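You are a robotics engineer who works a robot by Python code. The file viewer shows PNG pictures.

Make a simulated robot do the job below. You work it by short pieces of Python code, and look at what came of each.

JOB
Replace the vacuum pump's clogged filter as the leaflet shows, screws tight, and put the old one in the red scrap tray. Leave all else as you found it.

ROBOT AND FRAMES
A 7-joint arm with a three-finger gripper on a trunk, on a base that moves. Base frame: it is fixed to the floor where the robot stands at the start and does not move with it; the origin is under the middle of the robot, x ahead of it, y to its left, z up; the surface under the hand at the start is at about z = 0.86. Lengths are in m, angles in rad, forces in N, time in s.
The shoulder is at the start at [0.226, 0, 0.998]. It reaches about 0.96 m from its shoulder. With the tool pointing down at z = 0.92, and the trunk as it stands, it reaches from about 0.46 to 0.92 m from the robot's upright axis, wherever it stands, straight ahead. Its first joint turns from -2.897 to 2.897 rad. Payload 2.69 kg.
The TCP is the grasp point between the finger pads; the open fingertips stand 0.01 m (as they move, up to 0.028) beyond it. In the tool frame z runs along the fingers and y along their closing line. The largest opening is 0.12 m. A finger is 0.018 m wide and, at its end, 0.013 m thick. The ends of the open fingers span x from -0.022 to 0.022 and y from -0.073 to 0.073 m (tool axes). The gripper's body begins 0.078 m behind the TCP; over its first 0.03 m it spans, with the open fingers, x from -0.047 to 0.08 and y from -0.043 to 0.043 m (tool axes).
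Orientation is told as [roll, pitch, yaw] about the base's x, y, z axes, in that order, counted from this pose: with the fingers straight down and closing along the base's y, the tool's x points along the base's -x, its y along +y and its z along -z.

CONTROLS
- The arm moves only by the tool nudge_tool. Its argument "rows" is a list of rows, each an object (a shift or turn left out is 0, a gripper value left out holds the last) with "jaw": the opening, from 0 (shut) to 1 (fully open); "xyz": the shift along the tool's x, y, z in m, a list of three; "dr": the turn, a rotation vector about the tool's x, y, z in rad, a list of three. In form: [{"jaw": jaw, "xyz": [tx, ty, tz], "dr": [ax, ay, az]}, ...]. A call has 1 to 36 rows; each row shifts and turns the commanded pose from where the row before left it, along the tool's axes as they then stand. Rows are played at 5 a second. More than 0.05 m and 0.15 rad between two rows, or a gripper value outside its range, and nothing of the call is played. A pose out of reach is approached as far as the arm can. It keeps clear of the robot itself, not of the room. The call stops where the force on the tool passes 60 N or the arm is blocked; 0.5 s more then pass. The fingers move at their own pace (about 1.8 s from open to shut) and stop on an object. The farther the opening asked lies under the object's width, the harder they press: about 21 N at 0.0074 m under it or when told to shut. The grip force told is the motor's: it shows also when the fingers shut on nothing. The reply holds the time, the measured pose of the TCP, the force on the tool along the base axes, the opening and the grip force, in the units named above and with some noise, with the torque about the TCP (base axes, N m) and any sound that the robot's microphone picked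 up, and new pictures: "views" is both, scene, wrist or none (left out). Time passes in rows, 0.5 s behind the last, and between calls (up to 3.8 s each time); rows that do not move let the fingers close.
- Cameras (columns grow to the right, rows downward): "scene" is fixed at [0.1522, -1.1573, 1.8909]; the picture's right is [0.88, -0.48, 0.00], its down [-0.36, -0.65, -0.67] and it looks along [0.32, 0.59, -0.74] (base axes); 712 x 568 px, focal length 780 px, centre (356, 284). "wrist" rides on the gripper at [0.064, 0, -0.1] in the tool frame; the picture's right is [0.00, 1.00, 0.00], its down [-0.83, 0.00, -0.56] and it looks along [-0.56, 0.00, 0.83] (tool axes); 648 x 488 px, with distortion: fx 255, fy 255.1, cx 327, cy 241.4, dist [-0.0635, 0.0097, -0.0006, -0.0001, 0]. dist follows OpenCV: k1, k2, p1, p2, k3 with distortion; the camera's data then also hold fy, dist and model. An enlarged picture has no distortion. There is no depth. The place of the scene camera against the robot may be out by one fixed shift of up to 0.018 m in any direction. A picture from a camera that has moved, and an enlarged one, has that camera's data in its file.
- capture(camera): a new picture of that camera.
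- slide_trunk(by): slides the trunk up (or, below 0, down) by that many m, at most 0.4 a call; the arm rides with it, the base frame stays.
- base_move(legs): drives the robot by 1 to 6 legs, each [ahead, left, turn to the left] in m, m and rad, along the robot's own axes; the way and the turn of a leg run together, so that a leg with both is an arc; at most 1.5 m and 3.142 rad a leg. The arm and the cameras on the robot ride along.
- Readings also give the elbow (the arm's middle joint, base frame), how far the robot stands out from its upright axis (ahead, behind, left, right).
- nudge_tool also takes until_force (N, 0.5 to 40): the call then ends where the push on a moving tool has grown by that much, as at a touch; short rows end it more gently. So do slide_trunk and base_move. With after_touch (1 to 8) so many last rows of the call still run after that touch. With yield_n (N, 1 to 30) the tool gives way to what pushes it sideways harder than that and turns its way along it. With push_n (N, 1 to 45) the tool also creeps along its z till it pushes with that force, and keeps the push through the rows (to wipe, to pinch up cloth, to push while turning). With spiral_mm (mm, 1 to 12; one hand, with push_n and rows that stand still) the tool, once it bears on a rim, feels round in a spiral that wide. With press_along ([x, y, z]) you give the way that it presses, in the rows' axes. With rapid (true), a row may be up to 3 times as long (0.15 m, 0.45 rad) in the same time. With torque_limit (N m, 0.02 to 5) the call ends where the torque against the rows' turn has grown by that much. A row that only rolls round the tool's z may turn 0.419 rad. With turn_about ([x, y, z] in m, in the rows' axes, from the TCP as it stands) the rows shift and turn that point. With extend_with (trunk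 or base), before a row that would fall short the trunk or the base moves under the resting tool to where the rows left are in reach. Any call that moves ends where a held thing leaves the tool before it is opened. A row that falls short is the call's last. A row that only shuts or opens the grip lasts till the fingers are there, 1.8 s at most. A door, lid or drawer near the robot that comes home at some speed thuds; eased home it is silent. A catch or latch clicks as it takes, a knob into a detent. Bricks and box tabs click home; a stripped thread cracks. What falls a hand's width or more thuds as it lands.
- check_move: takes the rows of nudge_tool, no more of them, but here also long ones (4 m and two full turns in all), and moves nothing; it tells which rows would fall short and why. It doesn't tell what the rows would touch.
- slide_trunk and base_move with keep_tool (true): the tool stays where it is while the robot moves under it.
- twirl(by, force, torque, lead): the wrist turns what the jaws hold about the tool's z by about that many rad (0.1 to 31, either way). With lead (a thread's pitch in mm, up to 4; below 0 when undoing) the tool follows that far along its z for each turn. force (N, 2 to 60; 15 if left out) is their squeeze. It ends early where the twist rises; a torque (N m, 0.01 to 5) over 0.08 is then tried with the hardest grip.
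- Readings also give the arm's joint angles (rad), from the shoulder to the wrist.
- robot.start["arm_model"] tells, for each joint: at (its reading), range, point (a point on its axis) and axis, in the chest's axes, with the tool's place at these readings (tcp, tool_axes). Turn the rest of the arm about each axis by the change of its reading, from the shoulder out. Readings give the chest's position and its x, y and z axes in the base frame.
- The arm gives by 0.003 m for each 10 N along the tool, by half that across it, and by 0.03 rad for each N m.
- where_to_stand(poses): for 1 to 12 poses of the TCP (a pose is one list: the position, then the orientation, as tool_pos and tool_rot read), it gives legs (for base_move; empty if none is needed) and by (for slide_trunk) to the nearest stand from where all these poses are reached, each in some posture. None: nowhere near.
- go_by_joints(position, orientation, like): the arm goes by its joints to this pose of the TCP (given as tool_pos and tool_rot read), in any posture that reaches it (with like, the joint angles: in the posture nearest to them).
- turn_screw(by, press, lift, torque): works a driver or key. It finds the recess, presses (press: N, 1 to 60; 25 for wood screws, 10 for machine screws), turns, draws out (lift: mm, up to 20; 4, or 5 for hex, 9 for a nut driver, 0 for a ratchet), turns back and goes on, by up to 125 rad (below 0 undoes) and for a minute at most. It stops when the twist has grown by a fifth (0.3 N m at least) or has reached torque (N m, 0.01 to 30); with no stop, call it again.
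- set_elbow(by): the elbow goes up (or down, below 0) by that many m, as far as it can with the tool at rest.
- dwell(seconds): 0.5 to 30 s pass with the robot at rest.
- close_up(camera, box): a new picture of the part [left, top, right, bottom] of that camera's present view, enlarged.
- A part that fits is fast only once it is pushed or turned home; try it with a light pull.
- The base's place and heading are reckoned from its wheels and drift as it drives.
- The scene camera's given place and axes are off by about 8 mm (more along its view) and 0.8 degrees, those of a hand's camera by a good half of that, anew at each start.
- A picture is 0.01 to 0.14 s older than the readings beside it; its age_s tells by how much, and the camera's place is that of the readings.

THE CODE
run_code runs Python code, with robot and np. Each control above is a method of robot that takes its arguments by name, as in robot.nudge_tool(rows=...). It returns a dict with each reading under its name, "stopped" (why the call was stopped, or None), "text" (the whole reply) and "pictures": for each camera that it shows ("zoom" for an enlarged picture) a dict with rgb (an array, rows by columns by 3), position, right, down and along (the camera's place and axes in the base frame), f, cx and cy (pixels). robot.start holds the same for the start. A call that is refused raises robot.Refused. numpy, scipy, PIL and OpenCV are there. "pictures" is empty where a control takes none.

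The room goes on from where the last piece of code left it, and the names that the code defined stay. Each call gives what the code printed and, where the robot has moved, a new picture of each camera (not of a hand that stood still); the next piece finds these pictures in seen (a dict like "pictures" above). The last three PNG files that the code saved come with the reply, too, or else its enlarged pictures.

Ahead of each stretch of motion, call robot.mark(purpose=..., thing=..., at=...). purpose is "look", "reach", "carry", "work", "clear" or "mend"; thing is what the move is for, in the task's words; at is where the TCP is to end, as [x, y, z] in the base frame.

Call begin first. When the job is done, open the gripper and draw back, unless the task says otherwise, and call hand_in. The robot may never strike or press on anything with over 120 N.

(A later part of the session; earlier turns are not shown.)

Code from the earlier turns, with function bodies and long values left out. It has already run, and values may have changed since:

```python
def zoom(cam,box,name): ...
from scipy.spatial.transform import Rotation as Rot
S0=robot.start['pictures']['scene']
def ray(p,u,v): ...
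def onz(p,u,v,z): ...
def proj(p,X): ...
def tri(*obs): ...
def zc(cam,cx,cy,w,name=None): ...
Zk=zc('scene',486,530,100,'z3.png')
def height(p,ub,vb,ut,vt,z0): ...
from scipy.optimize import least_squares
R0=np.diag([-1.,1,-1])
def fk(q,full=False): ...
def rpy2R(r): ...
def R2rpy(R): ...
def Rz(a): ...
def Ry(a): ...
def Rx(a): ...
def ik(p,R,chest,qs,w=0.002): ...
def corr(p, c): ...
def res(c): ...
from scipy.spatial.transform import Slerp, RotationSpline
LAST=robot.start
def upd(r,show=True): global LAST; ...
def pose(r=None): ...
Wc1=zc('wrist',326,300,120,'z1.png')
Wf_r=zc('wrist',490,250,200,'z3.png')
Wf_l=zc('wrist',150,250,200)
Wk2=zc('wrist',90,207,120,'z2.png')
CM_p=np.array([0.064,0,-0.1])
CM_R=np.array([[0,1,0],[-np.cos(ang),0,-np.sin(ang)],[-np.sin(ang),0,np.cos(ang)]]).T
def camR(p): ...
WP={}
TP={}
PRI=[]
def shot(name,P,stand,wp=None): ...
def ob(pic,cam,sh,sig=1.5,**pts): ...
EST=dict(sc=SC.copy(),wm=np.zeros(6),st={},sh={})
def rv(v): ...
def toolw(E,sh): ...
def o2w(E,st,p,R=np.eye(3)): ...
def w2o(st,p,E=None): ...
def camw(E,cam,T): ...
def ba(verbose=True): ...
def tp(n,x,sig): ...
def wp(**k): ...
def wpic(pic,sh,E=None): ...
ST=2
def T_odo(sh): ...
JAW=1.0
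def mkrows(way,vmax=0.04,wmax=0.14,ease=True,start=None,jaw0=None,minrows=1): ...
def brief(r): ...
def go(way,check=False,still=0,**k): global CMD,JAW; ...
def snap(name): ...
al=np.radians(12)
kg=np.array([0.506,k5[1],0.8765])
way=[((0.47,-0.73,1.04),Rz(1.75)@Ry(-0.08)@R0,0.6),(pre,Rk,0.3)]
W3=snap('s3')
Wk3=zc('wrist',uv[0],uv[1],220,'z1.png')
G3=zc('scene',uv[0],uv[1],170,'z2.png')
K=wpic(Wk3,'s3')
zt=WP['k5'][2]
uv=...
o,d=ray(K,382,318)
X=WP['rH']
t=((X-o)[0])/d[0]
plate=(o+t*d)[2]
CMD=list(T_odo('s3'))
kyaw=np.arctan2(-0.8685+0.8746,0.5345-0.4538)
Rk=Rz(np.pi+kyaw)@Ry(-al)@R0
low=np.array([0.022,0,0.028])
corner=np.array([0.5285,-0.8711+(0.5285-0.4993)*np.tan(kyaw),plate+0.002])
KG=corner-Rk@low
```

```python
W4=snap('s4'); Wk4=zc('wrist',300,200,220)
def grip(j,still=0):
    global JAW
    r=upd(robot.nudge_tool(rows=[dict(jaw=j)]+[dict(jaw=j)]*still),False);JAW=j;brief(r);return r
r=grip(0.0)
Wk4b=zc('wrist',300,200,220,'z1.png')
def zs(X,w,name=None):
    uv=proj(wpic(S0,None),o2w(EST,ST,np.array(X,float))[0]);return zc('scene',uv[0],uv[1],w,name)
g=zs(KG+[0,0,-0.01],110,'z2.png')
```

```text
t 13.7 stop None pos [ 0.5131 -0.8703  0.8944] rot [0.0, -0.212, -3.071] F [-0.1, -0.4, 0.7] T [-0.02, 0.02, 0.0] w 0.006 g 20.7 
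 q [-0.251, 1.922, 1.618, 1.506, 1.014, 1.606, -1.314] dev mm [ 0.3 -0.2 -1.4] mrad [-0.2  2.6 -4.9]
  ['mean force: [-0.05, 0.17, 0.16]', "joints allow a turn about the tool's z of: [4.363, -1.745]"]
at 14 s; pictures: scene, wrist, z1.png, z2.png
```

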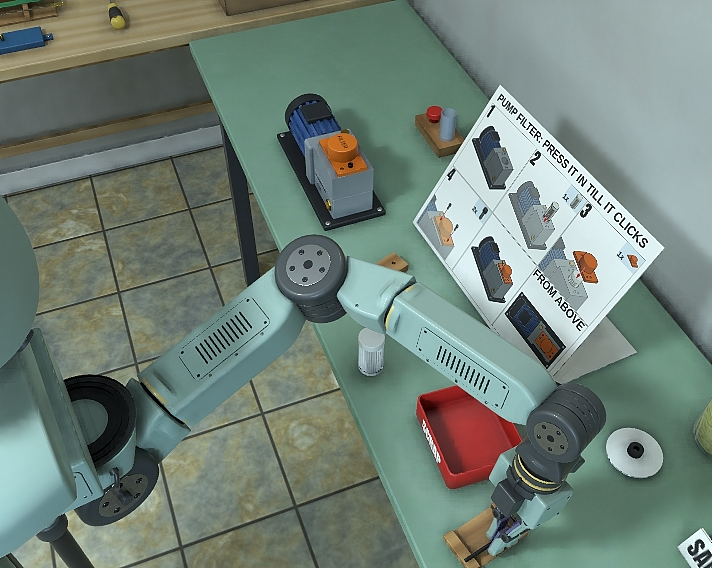

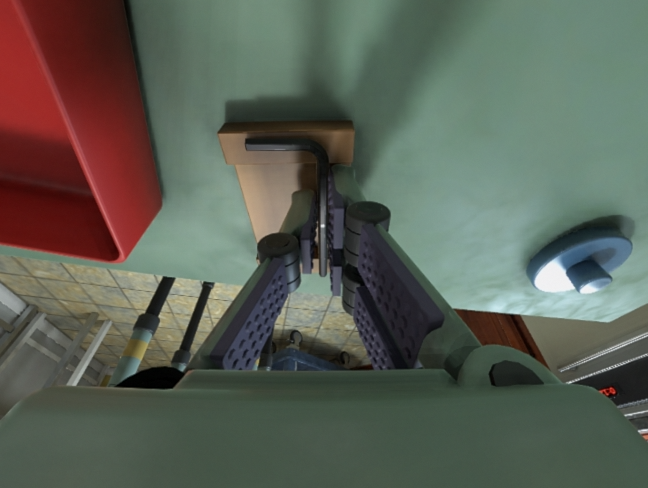

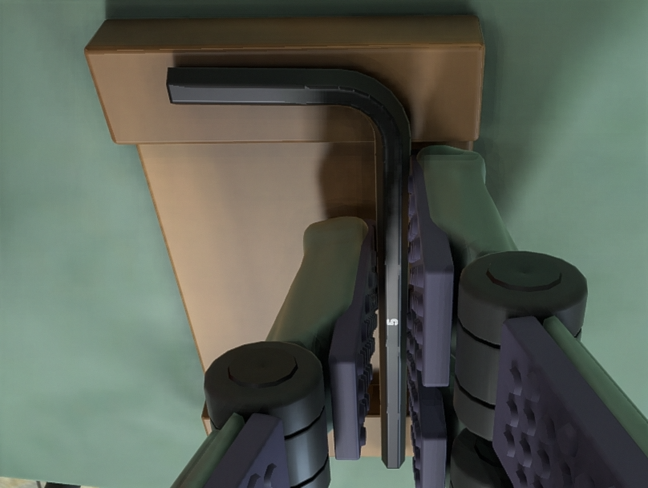

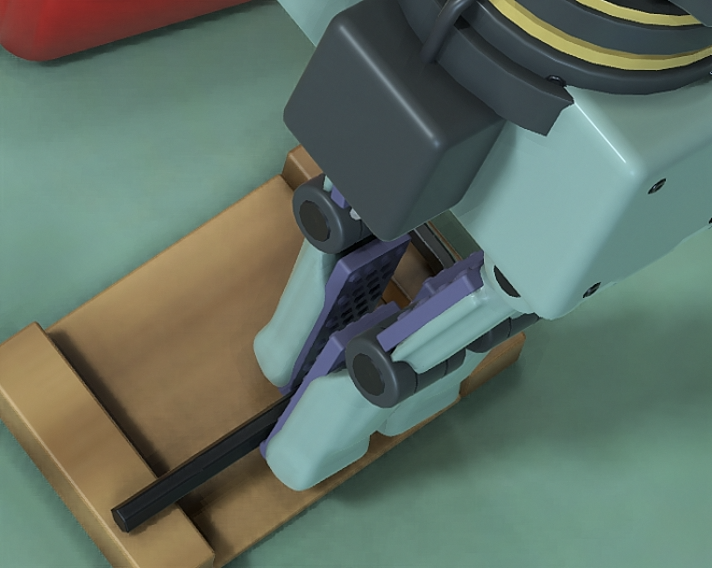

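```python
KG_act=T_odo('s4')
ktip_t=KG_act[1].T@(np.array([0.4538,-0.8746,0.8743])-KG_act[0]); kup=KG_act[1].T@(np.array([0.5345,-0.8685,0.8743])-KG_act[0])-ktip_t; kup/=np.linalg.norm(kup)
ktip_t[1]=0;print(ktip_t,kup)
H1=w2o(ST,WP['h1']);H2=w2o(ST,WP['h2']);print(H1,H2)
for hd in (-0.15,0.0,0.15):
    Rs=Rz(np.pi+hd)@Ry(np.pi/2-al)@R0
    pre=H1+[0,0,0.02]-Rs@ktip_t
    way=[(CMD[0]+[0,0,0.05],CMD[1]),((0.54,-0.68,1.03),Rz(np.pi+hd/2)@Ry(0.45)@R0),(pre+[0,-0.03,0.045],Rz(np.pi+hd)@Ry(1.25)@R0),(pre,Rs)]
    print(hd,pre,Rs@kup);go(way,check=True)
```

```text
[-0.0541  0.      0.0325] [ 0.9776 -0.0036 -0.2105]
[ 0.5971 -0.3798  0.8759] [ 0.6398 -0.3708  0.876 ]
-0.15 [ 0.5768 -0.3767  0.9555] [-0.0021  0.004   1.    ]
17 rows every row is in reach
0.0 [ 0.5766 -0.3798  0.9555] [-0.0027  0.0036  1.    ]
17 rows every row is in reach
0.15 [ 0.5768 -0.3828  0.9555] [-0.0032  0.0032  1.    ]
17 rows every row is in reach
at 14 s; pictures: scene, wrist
```

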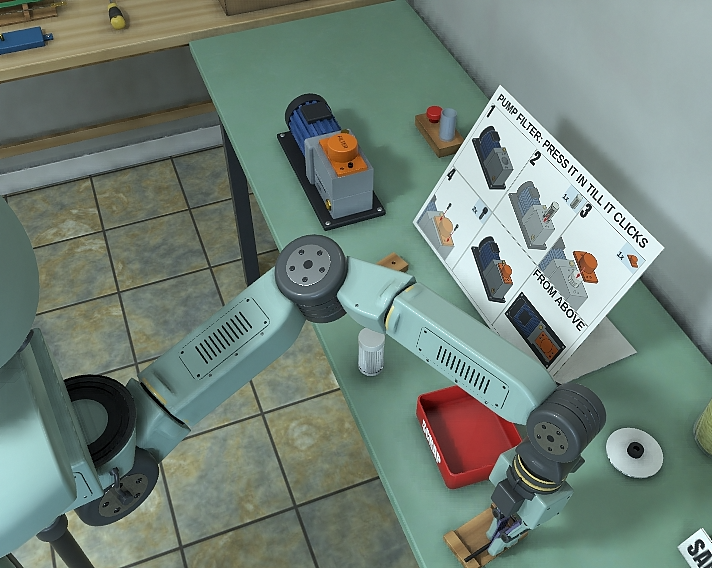

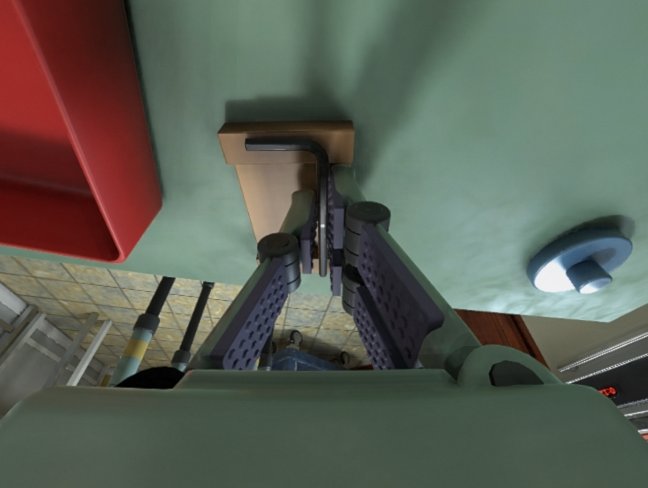

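```python
hd=-0.05
Rs=Rz(np.pi+hd)@Ry(np.pi/2-al)@R0
pre=H1+[0,0,0.018]-Rs@ktip_t
way=[(CMD[0]+[0,0,0.05],CMD[1]),((0.54,-0.68,1.03),Rz(np.pi+hd/2)@Ry(0.45)@R0),(pre+[0,-0.03,0.045],Rz(np.pi+hd)@Ry(1.25)@R0),(pre,Rs)]
robot.mark(purpose='carry',thing='hex key',at=[float(v) for v in pre-[0,0,0.03]])
r=go(way,vmax=0.035,wmax=0.11,still=2)
print(r['elbow'],r['chest position'])
W5=snap('s5'); Wk5=zc('wrist',324,260,220,'z1.png'); G5=zs(H1+[-0.01,0,0.035],120,'z2.png')
```

```text
t 18.2 stop None pos [ 0.5766 -0.3795  0.9528] rot [0.002, 1.355, 3.093] F [-0.3, -0.8, 0.6] T [0.02, 0.01, -0.02] w 0.006 g 20.0 
 q [-1.787, 1.103, 1.333, 2.332, 2.32, 0.789, -0.487] dev mm [-0.  -0.8 -0.7] mrad [-0.1  6.4 -0.5]
  ['mean force: [0.19, 0.04, -0.12]', "joints allow a turn about the tool's z of: [4.363, -3.142]"]
[0.0402, -0.2611, 0.844] [-0.0228, -0.5878, 0.9982]
at 18 s; pictures: scene, wrist, z1.png, z2.png
```

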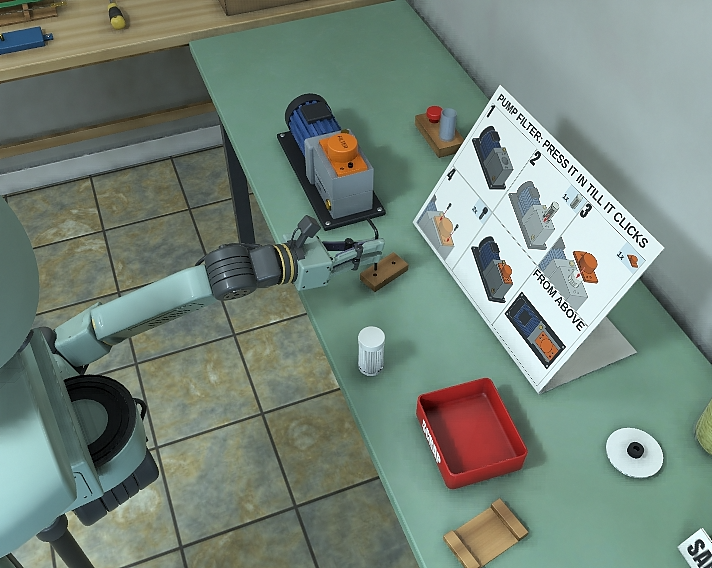

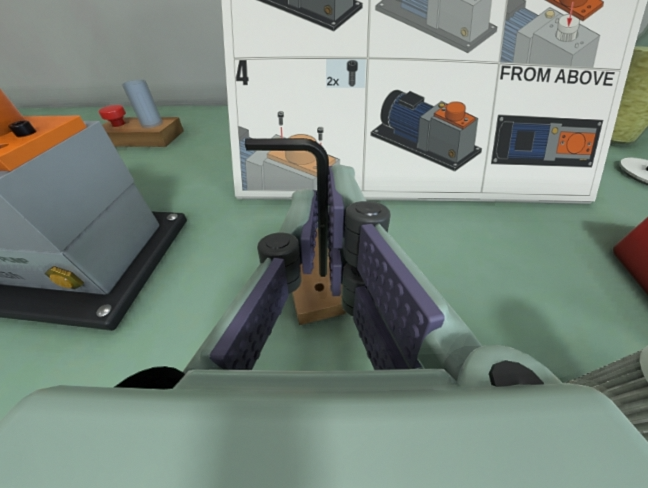

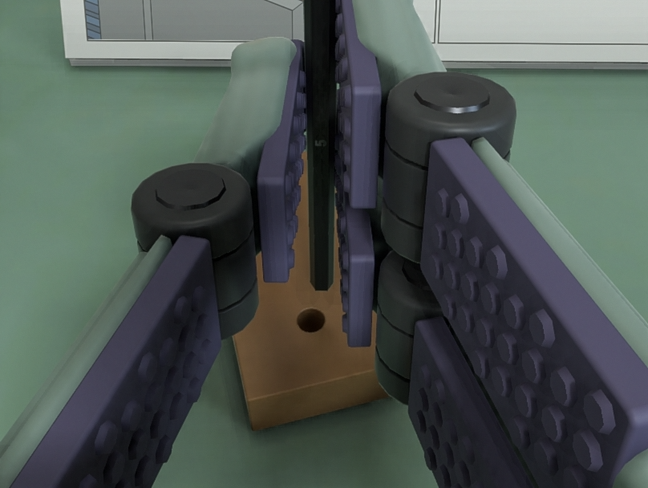

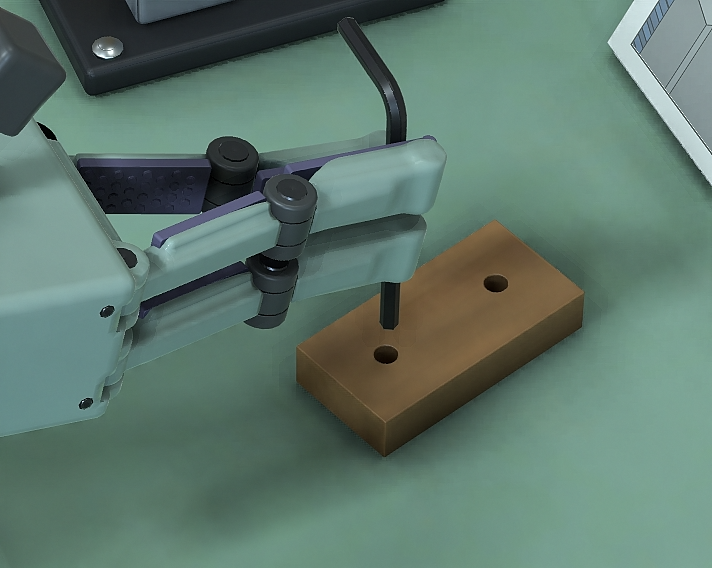

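```python
ob(Wk5,'w','s5',1,h1=(311,320)); ob(Wk5,'w','s5',2,hA=(247,400))
ob(G5,'s','s5',1,h1=(386,354.5),h2=(496,283.5),c4=(107,311.5),c3=(86,404))
tp('kt1',ktip_t,[.003,.003,.003])
ob(Wk5,'w','s5',1.5,kt1=(322,283));ob(G5,'s','s5',1.5,kt1=(389,323))
ob(Wk4,'w','s4',1.5,rC=(85,50),rD=(484,45),rE=(479,141),rF=(113,142))
ba()
p,R=T_odo('s5'); tip=p+R@TP['kt1']['x']; H1=w2o(ST,WP['h1']);print(TP['kt1']['x'],tip,H1,(H1-tip)*1000, EST['sh']['s5'])
```

```text
rms 0.22 0.29 sc [-0.0087  0.0034 -0.0008 -0.0213 -0.006  -0.0058] wm [-0.0047  0.0006  0.0019 -0.0031  0.0019  0.0005] st {1: array([ 0.0006, -0.0012,  0.0018]), 2: array([-0.0016, -0.0024,  0.0027])}
bad []
[-0.0554 -0.0003  0.0338] [ 0.5981 -0.3807  0.8916] [ 0.5993 -0.3778  0.8744] [  1.1416   2.9448 -17.1706] [ 0.     -0.0005  0.0001 -0.0004 -0.0004 -0.0004]
at 18 s; pictures: none, as the robot has not moved
```

```python
def rel(d,R=None): return (CMD[0]+np.array(d,float),CMD[1] if R is None else R)
d=H1-tip+[0,0,0.003]
r=go([rel(d)],vmax=0.01,still=1)
W6=snap('s6'); Wk6=zc('wrist',324,275,110,'z1.png'); G6=zs(H1+[0,0,0.008],60,'z2.png')
```

```text
t 19.1 stop None pos [ 0.5786 -0.3759  0.9383] rot [0.0, 1.355, 3.093] F [0.3, 0.3, 0.7] T [-0.02, 0.0, 0.02] w 0.006 g 19.9 
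 q [-1.805, 1.075, 1.368, 2.323, 2.335, 0.766, -0.461] dev mm [ 0.8 -0.1 -1. ] mrad [0.3 6.3 1.4]
  ["joints allow a turn about the tool's z of: [4.363, -3.142]"]
at 19 s; pictures: scene, wrist, z1.png, z2.png
```

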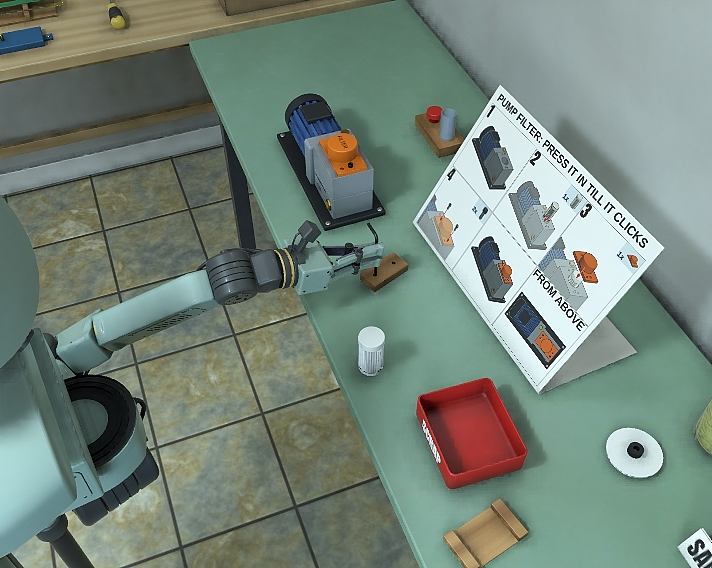

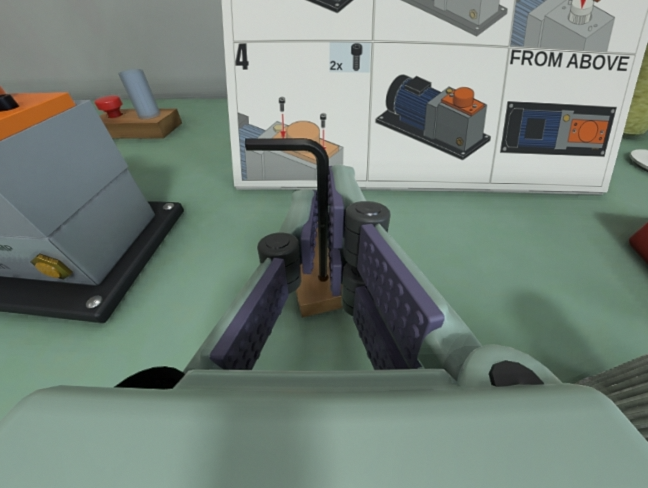

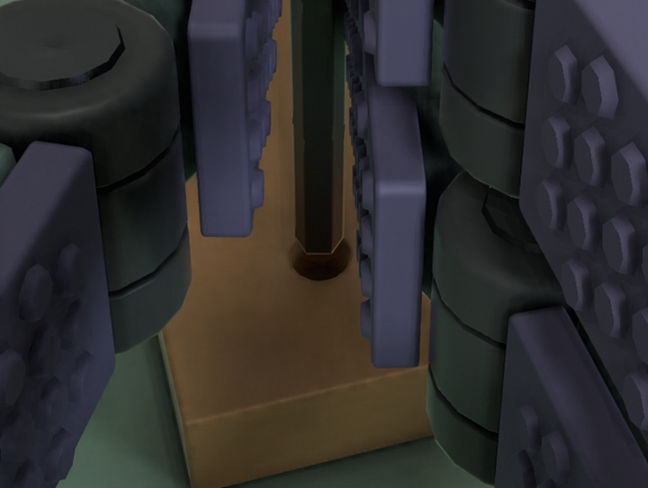

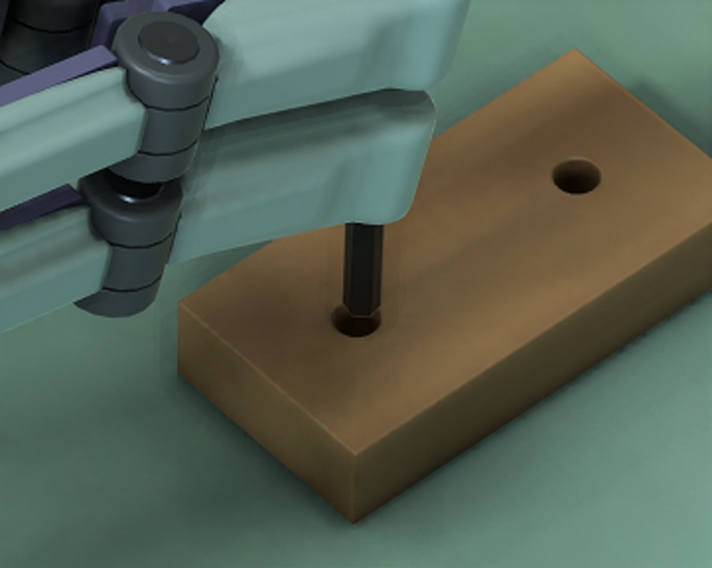

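```python
r=go([rel([-0.0007,0,-0.002]),rel([-0.0007,0,-0.019])],vmax=0.003,ease=False,until_force=3)
W7=snap('s7'); Wk7=zc('wrist',324,275,110,'z1.png'); G7=zs(H1+[0,0,0.008],60,'z2.png')
```

```text
t 20.8 stop None pos [ 0.5768 -0.3761  0.921 ] rot [0.002, 1.357, 3.093] F [0.1, -0.2, 1.8] T [-0.03, -0.06, -0.02] w 0.006 g 20.2 
 q [-1.829, 1.049, 1.419, 2.323, 2.368, 0.738, -0.445] dev mm [-0.3 -0.3  0.7] mrad [-0.2  4.4 -0.5]
  ["joints allow a turn about the tool's z of: [4.189, -3.142]"]
at 21 s; pictures: scene, wrist, z1.png, z2.png
```

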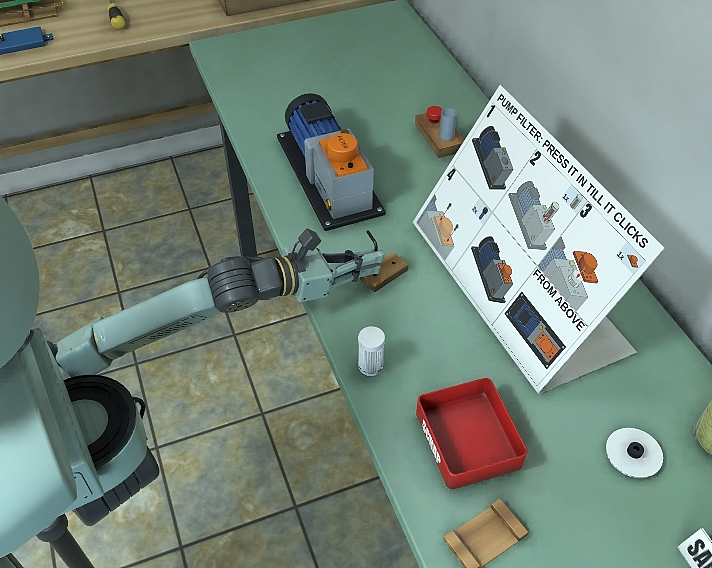

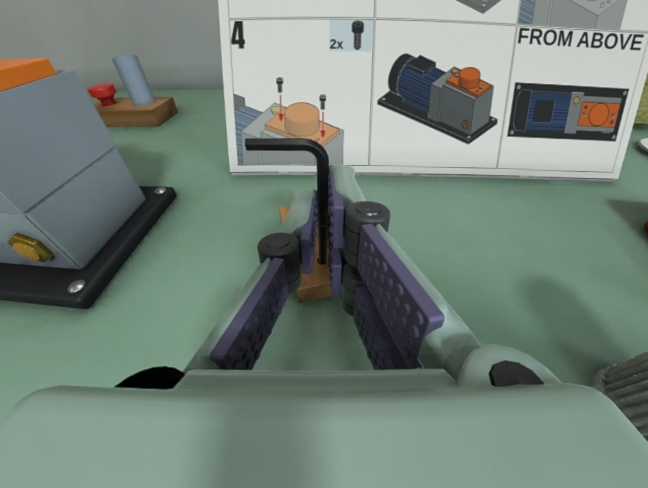

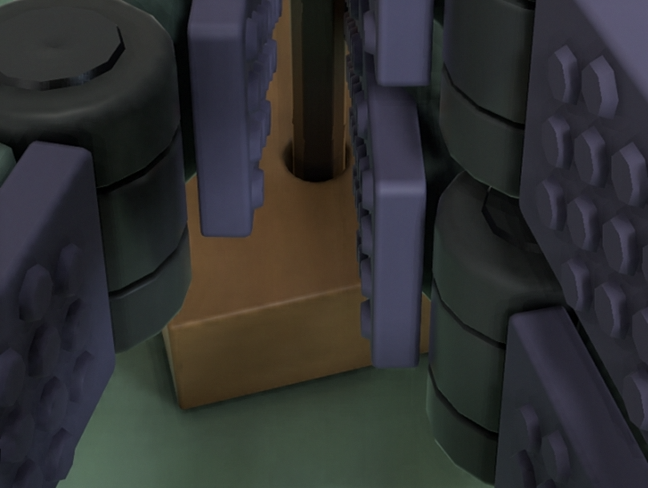

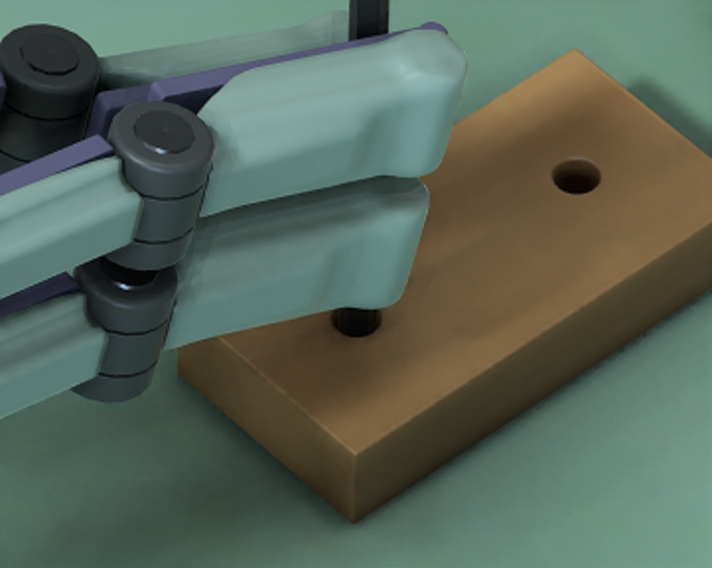

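```python
SIDE=(CMD[0].copy(),CMD[1].copy())
back=CMD[0]-CMD[1][:,2]*0.025+[0,0,0.008]
robot.mark(purpose='clear',thing='hex key',at=[float(v) for v in back])
rows,poses=mkrows([(back,CMD[1],0.3)],vmax=0.02,jaw0=0.3)
r=upd(robot.nudge_tool(rows=[dict(jaw=0.3)]+rows),False);JAW=0.3;CMD=list(poses[-1]);brief(r)
W8=snap('s8'); Wk8=zc('wrist',300,215,230,'z1.png'); G8=zs(H1+[0,0,0.035],90,'z2.png')
```

```text
t 22.4 stop None pos [ 0.553  -0.375   0.9336] rot [-0.004, 1.359, 3.088] F [-0.5, 0.4, 0.0] T [0.0, 0.02, -0.03] w 0.0362 g 0.0 
 q [-1.899, 1.065, 1.407, 2.382, 2.309, 0.749, -0.433] dev mm [ 0.3 -0.4  0.1] mrad [1.  2.3 0.3]
  ["joints allow a turn about the tool's z of: [4.363, -3.142]"]
at 22 s; pictures: scene, wrist, z1.png, z2.png
```

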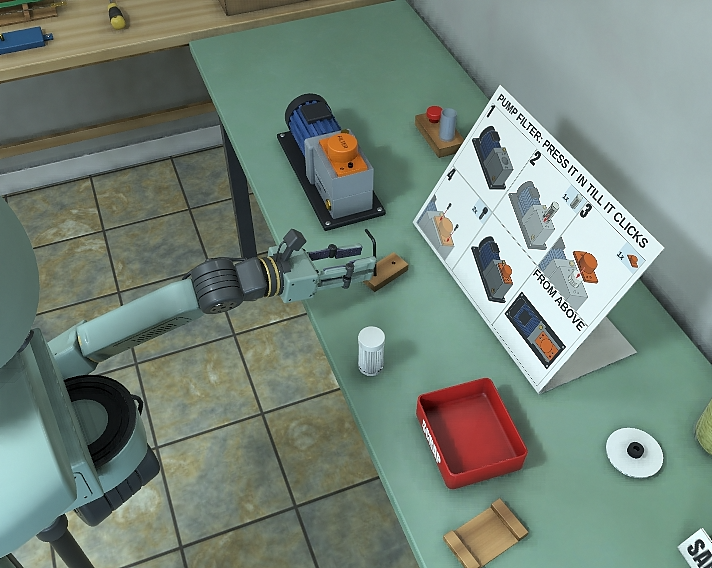

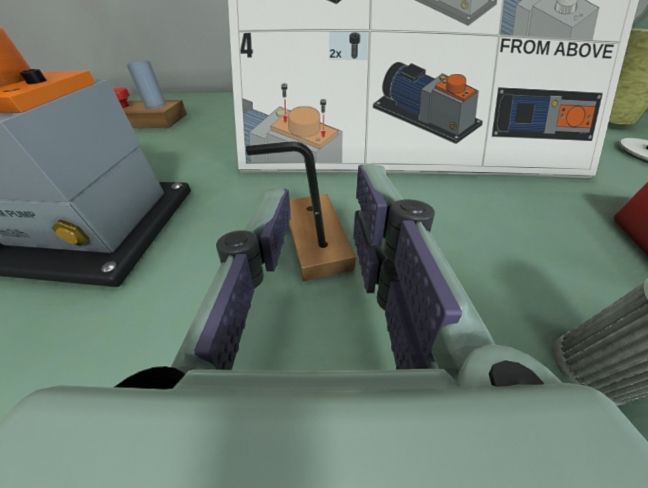

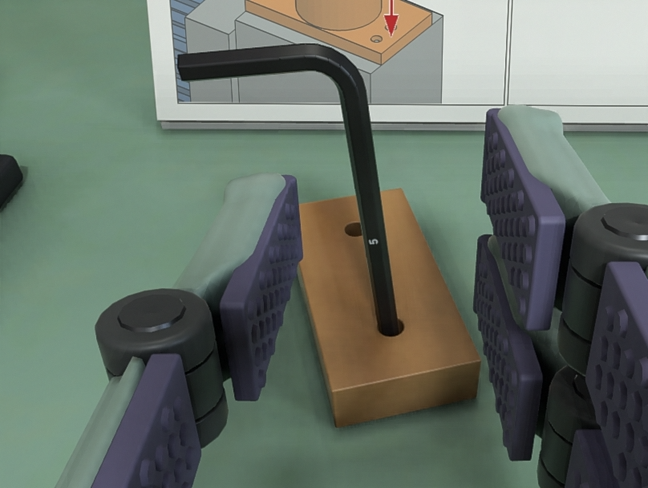

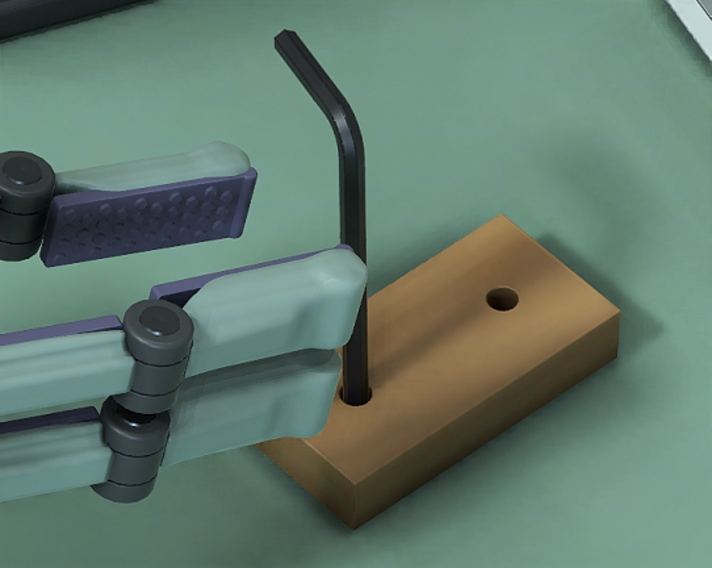

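```python
ob(Wk8,'w','s8',1.5,h1=(390.5,326.5),hA=(333,392),hB=(480,362),hC=(401,188))
ba()
def centre(pic,pts,axis,half=22,thr=None):
    """refine centre of a dark bar; axis 0: scan along columns (u), 1: along rows (v)"""
    g=pic['rgb'].astype(float).max(axis=2); out=[]
    for u,v in pts:
        u=int(round(u));v=int(round(v))
        s=g[v-1:v+2,u-half:u+half+1].mean(0) if axis==0 else g[v-half:v+half+1,u-1:u+2].mean(1)
        dark=np.percentile(s[half-4:half+5],50); e=[]
        for sg in(-1,1):
            bg=s[half+sg*half]; th=(bg+dark)/2 if thr is None else thr; i=half+sg*half
            while i!=half and s[i]>th: i-=sg
            j=i+sg; e.append(i+sg*(th-s[i])/(s[j]-s[i]) if 0<=j<len(s) and s[j]!=s[i] else i)
        c=np.mean(e)-half+0.5; out.append((u+c,v+.5,e[1]-e[0]) if axis==0 else (u+.5,v+c,e[1]-e[0]))
    return np.array(out)
wl=centre(Wk8,[(387,305),(381,270),(369,195),(364,165),(360,140)],0); ws=centre(Wk8,[(200,66),(230,63),(262,61)],1,20)
sl=centre(G8,[(352,235),(352,200),(351,175)],0); ss=centre(G8,[(325,92),(310,70),(297,52)],0,24)
print(wl,ws,sl,ss)
def fitkey(obsL,obsS,ends,x0,tipz=None,pri=None,Ls=0.0335,Lk=0.0878):
    # key frame: origin at the corner of the two axes, z toward the tip, x along the short leg
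    def geo(x):
        R=rv(x[3:6])@x0[1]; return x0[0]+x[:3],R
    def dl(p,u,v,c,a):
        o,d=ray(p,u,v); n=np.cross(d,a); return (c-o)@n/np.linalg.norm(n)
    def f(x):
        c,R=geo(x); r=[dl(p,u,v,c,R[:,2]) for p,u,v in obsL]+[dl(p,u,v,c,R[:,0]) for p,u,v in obsS]
        for p,u,v,w in ends:
            X=c+R[:,0]*(Ls+x[6]) if w=='s' else c+R[:,2]*(Lk+x[7]); o,d=ray(p,u,v); r+=list(np.cross(X-o,d)*0.5)
        r+=[x[6]*.1,x[7]*.1]
        if pri: r+=list(pri(c,R,Lk+x[7]))
        return np.array(r)*1000
    s=least_squares(f,np.zeros(8),x_scale=.001); print('res mm',s.fun.round(2),'Ls',Ls+s.x[6],'Lk',Lk+s.x[7]); return geo(s.x)
Kw=wpic(Wk8,'s8');Ks=wpic(G8,None)
c0=WP['h1']+[0,0.008,0.073]; Rg=np.array([[0,1,0],[1,0,0],[0,0,-1.]]).T
kc,kR=fitkey([(Kw,*a[:2]) for a in wl]+[(Ks,*a[:2]) for a in sl]+[(Ks,355.5,385)],[(Kw,*a[:2]) for a in ws]+[(Ks,*a[:2]) for a in ss],[(Kw,179,67,'s'),(Ks,283.5,37.5,'s')],(c0,Rg),pri=lambda c,R,L:[(c+R[:,2]*L)[2]-(WP['h1'][2]-0.015)])
print(kc,kR,WP['h1'],'tip',kc+kR[:,2]*0.088)
```

```text
rms 0.21 0.31 sc [-0.0085  0.0025 -0.0006 -0.0218 -0.0066 -0.006 ] wm [-0.0048 -0.0001  0.0016 -0.003   0.0019  0.0005] st {1: array([ 0.0007, -0.0013,  0.0019]), 2: array([-0.0016, -0.0028,  0.003 ])}
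bad []
[[385.0566 305.5     21.0613]
 [379.941  270.5     21.6484]
 [368.3743 195.5     24.2396]
 [363.7753 165.5     25.1537]
 [360.0119 140.5     25.7527]] [[200.5     66.3287  27.9007]
 [230.5     63.6717  27.6752]
 [262.5     60.9648  27.8587]] [[353.0373 235.5     25.8498]
 [352.4867 200.5     25.5237]
 [352.0626 175.5     25.8275]] [[324.6065  92.5     32.9464]
 [308.0518  70.5     32.6666]
 [294.5009  52.5     32.6382]]
res mm [ 0.03  0.06 -0.03 -0.05 -0.06  0.03  0.05  0.06 -0.04 -0.04 -0.05 -0.03  0.13  0.07  0.02  0.09 -0.12  0.11 -0.15 -0.03 -0.1  -0.02  0.45  0.05] Ls 0.03333947085048559 Lk 0.09229609585274896
[ 0.5988 -0.3729  0.9519] [[ 0.0536  0.9985 -0.0121]
 [ 0.9945 -0.0545 -0.0897]
 [-0.0902 -0.0073 -0.9959]] [ 0.5977 -0.3805  0.8749] tip [ 0.5978 -0.3808  0.8642]
at 22 s; pictures: none, as the robot has not moved
```

```python
def toolray(pic,u,v):
    o,d=ray(pic,u,v); dc=np.array([d@pic['right'],d@pic['down'],d@pic['along']])
    return CM_p+EST['wm'][3:], rv(EST['wm'][:3])@CM_R@dc
def toolpt(pic,u,v,ax,val):
    o,d=toolray(pic,u,v); return o+d*(val-o[ax])/d[ax]
print('pad top',toolpt(Wf_r,432,188,1,0.06),toolpt(Wf_l,293,292,1,-0.06))
def w2oR(st,R): return Rz(-EST['st'][st][2])@R
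kc_o=w2o(ST,kc); kR_o=w2oR(ST,kR)
KX=-0.0065;KZ=-0.004
Rg=kR_o.copy(); G=kc_o-Rg@np.array([KX,0,KZ])
pre=G-Rg[:,2]*0.05
sl_=Slerp([0,1],Rot.from_matrix([CMD[1],Rg]))
way=[(CMD[0]+[-0.004,0,0.04],sl_(0.2).as_matrix(),0.3),((0.575,-0.37,1.02),sl_(0.65).as_matrix(),0.27),(pre,Rg,0.22)]
print(G,pre,R2rpy(Rg));go(way,check=True)
```

```text
pad top [ 0.0238  0.06   -0.0398] [ 0.01   -0.06   -0.0376]
[ 0.6008 -0.3641  0.9473] [ 0.6015 -0.3596  0.9971] [-0.0073 -0.0903 -1.6276]
16 rows every row is in reach
at 22 s; pictures: scene, wrist
```

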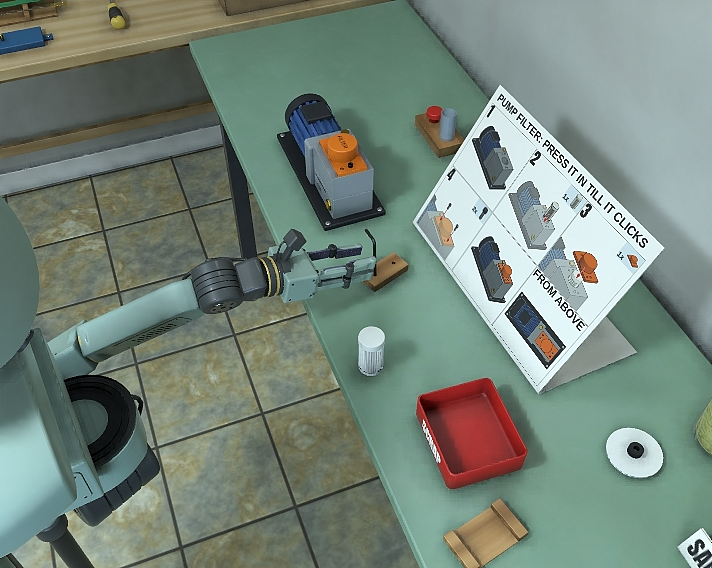

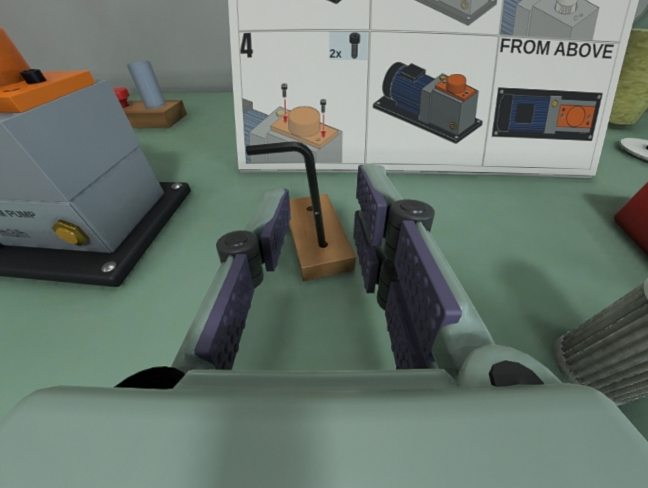

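```python
KZ=-0.008; G=kc_o-Rg@np.array([KX,0,KZ]); pre=G-Rg[:,2]*0.05
way[-1]=(pre,Rg,0.22)
rows,poses=mkrows(way,wmax=0.12)
keypts=np.array([kc_o+kR_o[:,2]*t for t in np.linspace(0,.07,15)]+[kc_o+kR_o[:,0]*t for t in np.linspace(0,.034,8)])
fpts=np.array([[x,y,z] for x in(-.022,0,.022) for y in(-.03,-.015,.015,.03) for z in(0,.028)])
print([round(min(np.linalg.norm(keypts-(p+R@f),axis=1).min() for f in fpts),3) for p,R in poses])
robot.mark(purpose='reach',thing='hex key',at=[float(v) for v in G])
r=go(way,wmax=0.12,still=1)
W9=snap('s9'); Wk9=zc('wrist',324,200,200,'z1.png'); G9=zs(H1+[0,0,0.07],130,'z2.png')
```

```text
[np.float64(0.017), np.float64(0.023), np.float64(0.028), np.float64(0.03), np.float64(0.032), np.float64(0.035), np.float64(0.038), np.float64(0.041), np.float64(0.042), np.float64(0.044), np.float64(0.046), np.float64(0.046), np.float64(0.045), np.float64(0.043), np.float64(0.039), np.float64(0.034), np.float64(0.028), np.float64(0.023), np.float64(0.021)]
t 26.9 stop None pos [ 0.6009 -0.3609  0.9919] rot [-0.011, -0.091, -1.633] F [-0.6, 0.6, -0.2] T [-0.01, 0.0, -0.02] w 0.0265 g 0.1 
 q [-1.091, 1.857, 1.328, 1.244, 1.271, 1.88, -1.758] dev mm [-0.5 -0.9 -1.2] mrad [-0.4  3.7 -5.7]
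  ["joints allow a turn about the tool's z of: [4.712, -1.396]"]
at 27 s; pictures: scene, wrist, z1.png, z2.png
```

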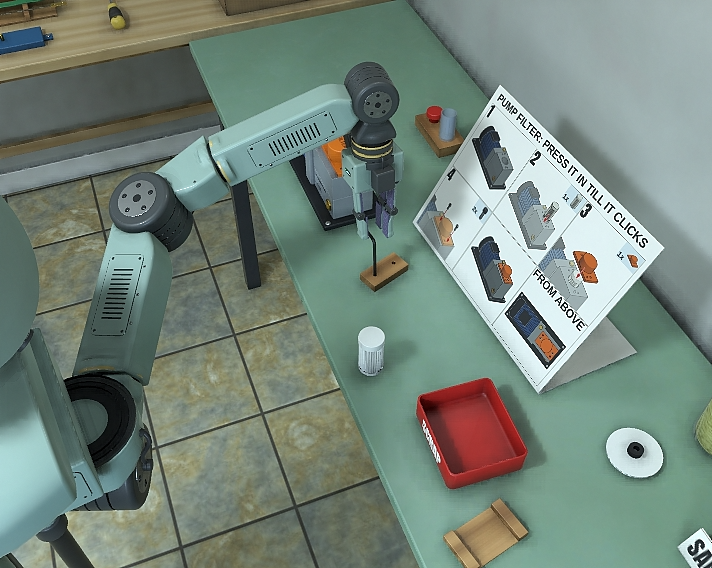

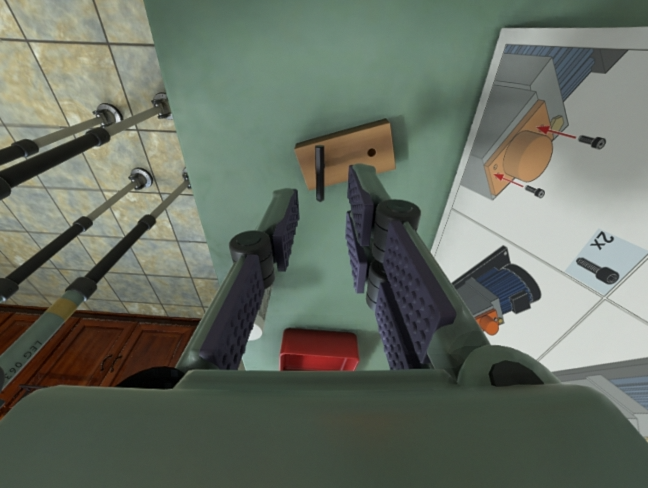

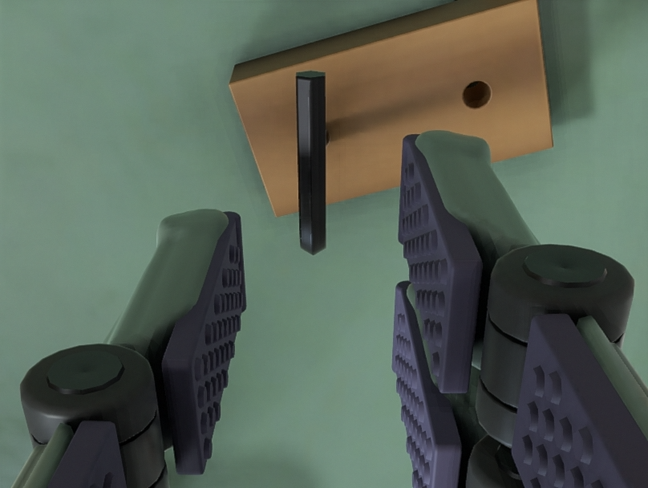

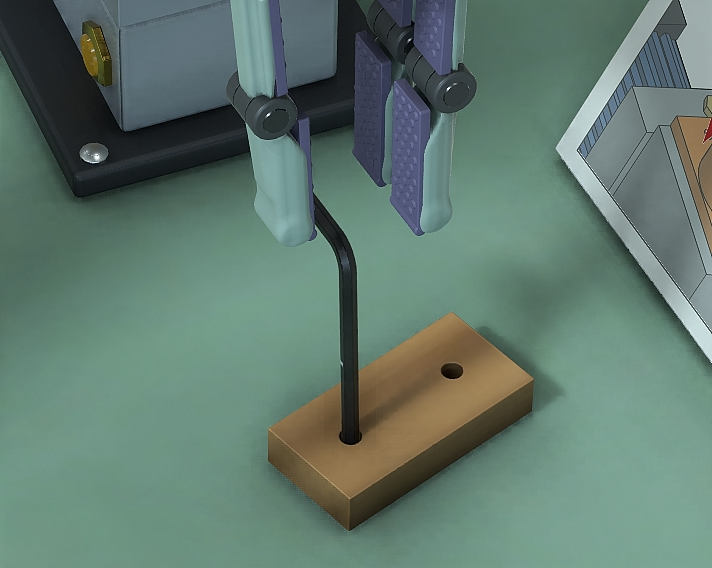

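```python
ob(Wk9,'w','s9',1.5,h2=(477,94.5),hA=(229,83),hB=(276,216),hC=(552,147))
for n,x in dict(m1a=(0.0217,0.0133,0.0276),m1b=(0.0042,0.0133,0.0276),m2a=(-0.0042,0.0133,0.0276),m2b=(-0.0217,0.0133,0.0276)).items(): tp(n,x,[.0003,.0005,.0005])
ob(Wk9,'w','s9',2,m1a=(404,138),m1b=(399,239),m2a=(395,286))
ob(G9,'s','s9',2,m2b=(417,235),m2a=(391,203),m1b=(380,187),m1a=(354,156))
ba()
Kw=wpic(Wk8,'s8');Ks=wpic(G8,None);K9=wpic(Wk9,'s9')
kc,kR=fitkey([(Kw,*a[:2]) for a in wl]+[(Ks,*a[:2]) for a in sl]+[(Ks,355.5,385)],[(Kw,*a[:2]) for a in ws]+[(Ks,*a[:2]) for a in ss]+[(K9,311,100),(K9,312.5,200)],[(Kw,179,67,'s'),(Ks,283.5,37.5,'s'),(K9,310.5,75,'s')],(kc,kR),pri=lambda c,R,L:[(c+R[:,2]*L)[2]-(WP['h1'][2]-0.015)],Lk=0.091)
p,R=toolw(EST,'s9'); print('corner in tool',R.T@(kc-p),'rot',Rot.from_matrix(R.T@kR).as_rotvec(), EST['sh']['s9'])
```

```text
rms 0.21 0.31 sc [-0.0079  0.0028  0.0017 -0.0188 -0.0079 -0.0065] wm [-0.0046 -0.0001 -0.0002 -0.0029  0.0018  0.0001] st {1: array([ 0.001 , -0.0015,  0.0016]), 2: array([ 0.0002, -0.003 ,  0.0024])}
bad []
res mm [-0.01  0.04  0.   -0.    0.01 -0.03 -0.04 -0.05  0.03 -0.12 -0.15 -0.15  0.29  0.32  0.34 -0.3  -0.45  0.07 -0.16  0.06 -0.02  0.12  0.1  -0.1
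 -0.11  0.04 -0.01  0.07  0.01] Ls 0.033438063428013996 Lk 0.0916882785643935
corner in tool [-0.0051 -0.002   0.0405] rot [ 0.0026 -0.0041  0.0088] [-0.0002 -0.0005  0.      0.0011 -0.0003  0.0001]
at 27 s; pictures: none, as the robot has not moved
```

```python
kc_o=w2o(ST,kc); kR_o=w2oR(ST,kR)
CMD=list(T_odo('s9'))
Rg=kR_o.copy(); G=kc_o-Rg@np.array([KX,0,KZ])
r=go([(G-Rg[:,2]*0.02,Rg,0.18),(G,Rg,0.13)],vmax=0.018)
r=grip(0.0)
W10=snap('s10'); Wk10=zc('wrist',324,230,200,'z1.png'); G10=zs(H1+[0,0,0.05],110,'z2.png')
```

```text
t 28.1 stop None pos [ 0.6    -0.3644  0.9449] rot [-0.013, -0.092, -1.643] F [-0.5, 0.6, 0.3] T [-0.01, -0.01, 0.0] w 0.0158 g 0.0 
 q [-1.124, 1.792, 1.365, 1.34, 1.3, 1.812, -1.782] dev mm [ 0.1 -0.1  1.5] mrad [ 3.2  0.8 -3.2]
  ["joints allow a turn about the tool's z of: [4.712, -1.396]"]
t 28.8 stop None pos [ 0.6    -0.3644  0.9448] rot [-0.013, -0.092, -1.643] F [-0.4, 0.6, 1.2] T [0.04, 0.01, 0.0] w 0.0052 g 19.9 
 q [-1.124, 1.792, 1.365, 1.34, 1.3, 1.812, -1.782] dev mm [ 0.1 -0.1  1.4] mrad [ 3.2  0.8 -3.2]
  ['mean force: [0.09, -0.01, -0.12]', "joints allow a turn about the tool's z of: [4.712, -1.396]"]
at 29 s; pictures: scene, wrist, z1.png, z2.png
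```

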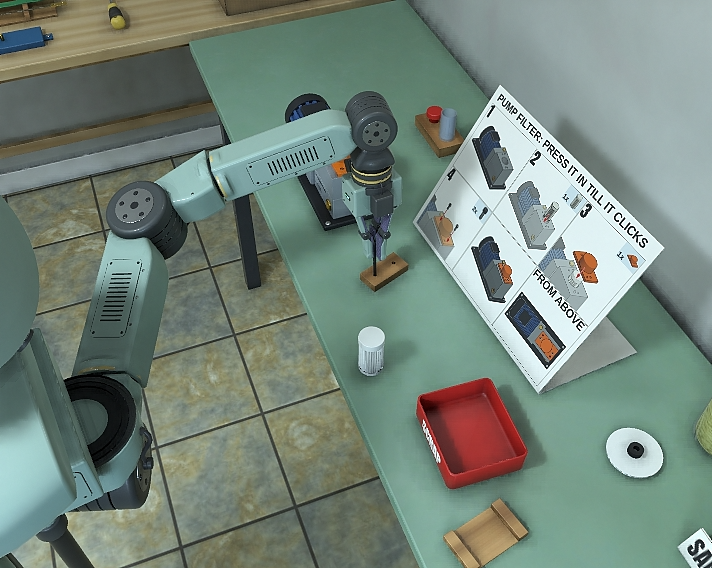

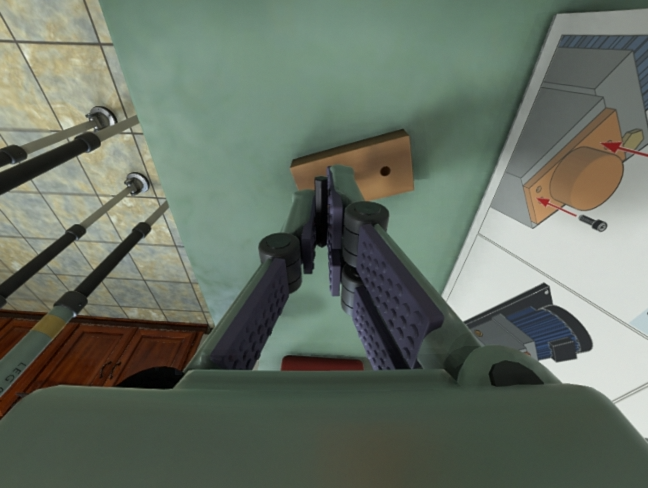

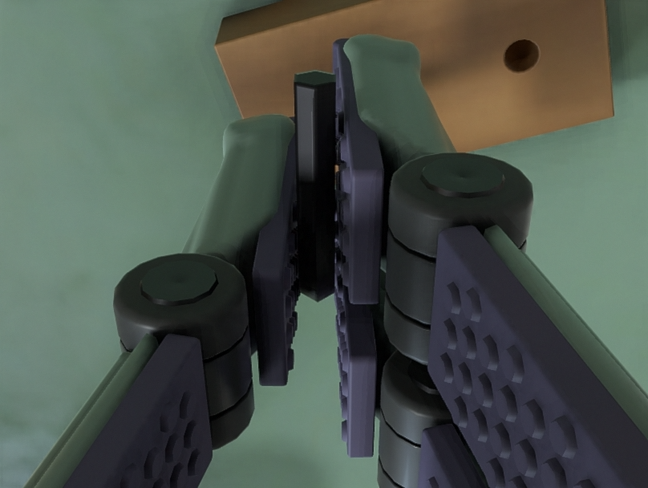

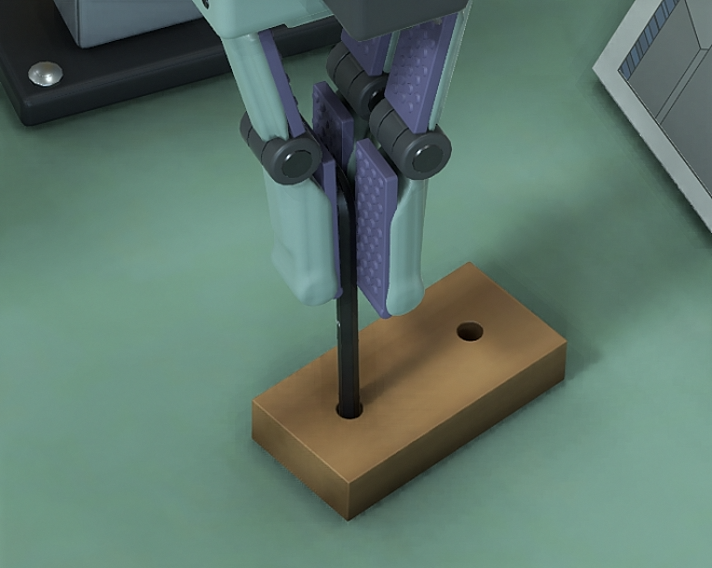

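```python
TOP1=(CMD[0].copy(),CMD[1].copy())
p,R=toolw(EST,'s10'); KT=R.T@(kc+kR[:,2]*0.0915-p); print('tip in tool',KT, Rot.from_matrix(R.T@kR).as_rotvec())
C1=wpic(Wc1,'s1')
WP['sc2']=onz(C1,514,277,WP['sc1'][2]); WP['dw2']=onz(C1,496,311,WP['dw1'][2]); WP['cC']=onz(C1,540,352,WP['cA'][2])
ob(Wc1,'w','s1',1.5,sc2=(514,277),dw2=(496,311),cC=(540,352))
PRI.append(lambda E:[(E['w']['sc1'][2]-E['w']['sc2'][2])/0.0002,(E['w']['dw1'][2]-E['w']['dw2'][2])/0.0002,(E['w']['cA'][2]-E['w']['cC'][2])/0.0002]+[(E['w']['cA'][2]-E['w'][k][2])/0.0003 for k in('cB','cD','dw1')])
ba()
for n in('sc1','sc2','dw1','dw2','cA','cB','cC','cD','gA'):print(n,w2o(ST,WP[n]))
print(np.linalg.norm(WP['sc1']-WP['sc2']),(WP['sc1']+WP['sc2'])/2,(WP['dw1']+WP['dw2'])/2,(WP['cA']+WP['cB']+WP['cC']+WP['cD'])/4)
Rv=Rz(-np.pi/2)@R0
up=np.array([0.578,-0.44,1.09])
way=[(CMD[0]-CMD[1][:,2]*0.03,CMD[1]),(up,Rv)]
go(way,check=True)
chest=np.array([0.1263-0.091,-0.389,0.998]);q=np.array(LAST['joint angles'])
for n,p_ in [('s1',[.638,-.207,1.075]),('s2',[.648,-.13,1.075]),('hi',[.66,-.15,1.10]),('tray',[.575,-.73,.95]),('filt',[.5,-.537,.93])]:
    q,e=ik(np.array(p_),Rv,chest,q,0.01);print(n,q.round(2),round(e,3))
```

```text
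tip in tool [-0.0067  0.0004  0.0847] [-0.0017 -0.0034 -0.0005]
rms 0.22 0.31 sc [-0.0081  0.0029  0.0014 -0.019  -0.0076 -0.0063] wm [-0.0046  0.0002 -0.0002 -0.0029  0.0018  0.    ] st {1: array([ 0.0011, -0.0014,  0.0022]), 2: array([ 0.0001, -0.0029,  0.0022])}
bad []
sc1 [ 0.6404 -0.2105  0.9848]
sc2 [ 0.65   -0.1317  0.9848]
dw1 [ 0.6244 -0.2087  0.9791]
dw2 [ 0.6667 -0.1336  0.9791]
cA [ 0.6113 -0.2187  0.979 ]
cB [ 0.6665 -0.2261  0.9791]
cC [ 0.68   -0.1232  0.979 ]
cD [ 0.6249 -0.1161  0.979 ]
gA [ 0.5996 -0.217   0.9709]
0.07940948982293945 [ 0.6448 -0.1738  0.9848] [ 0.6452 -0.1739  0.9791] [ 0.6453 -0.1737  0.979 ]
6 rows every row is in reach
s1 [-1.08  2.06  1.32  1.28  1.15  1.92 -1.91] 0.0
s2 [-1.08  2.06  1.41  1.08  1.19  1.92 -1.68] 0.0
hi [-1.    2.1   1.43  0.98  1.17  1.96 -1.67] 0.0
tray [-0.11  1.99  1.55  1.44  1.16  1.64 -2.92] 0.0
filt [-0.76  1.99  1.34  2.07  1.09  1.56 -2.93] 0.0
at 29 s; pictures: scene, wrist
```

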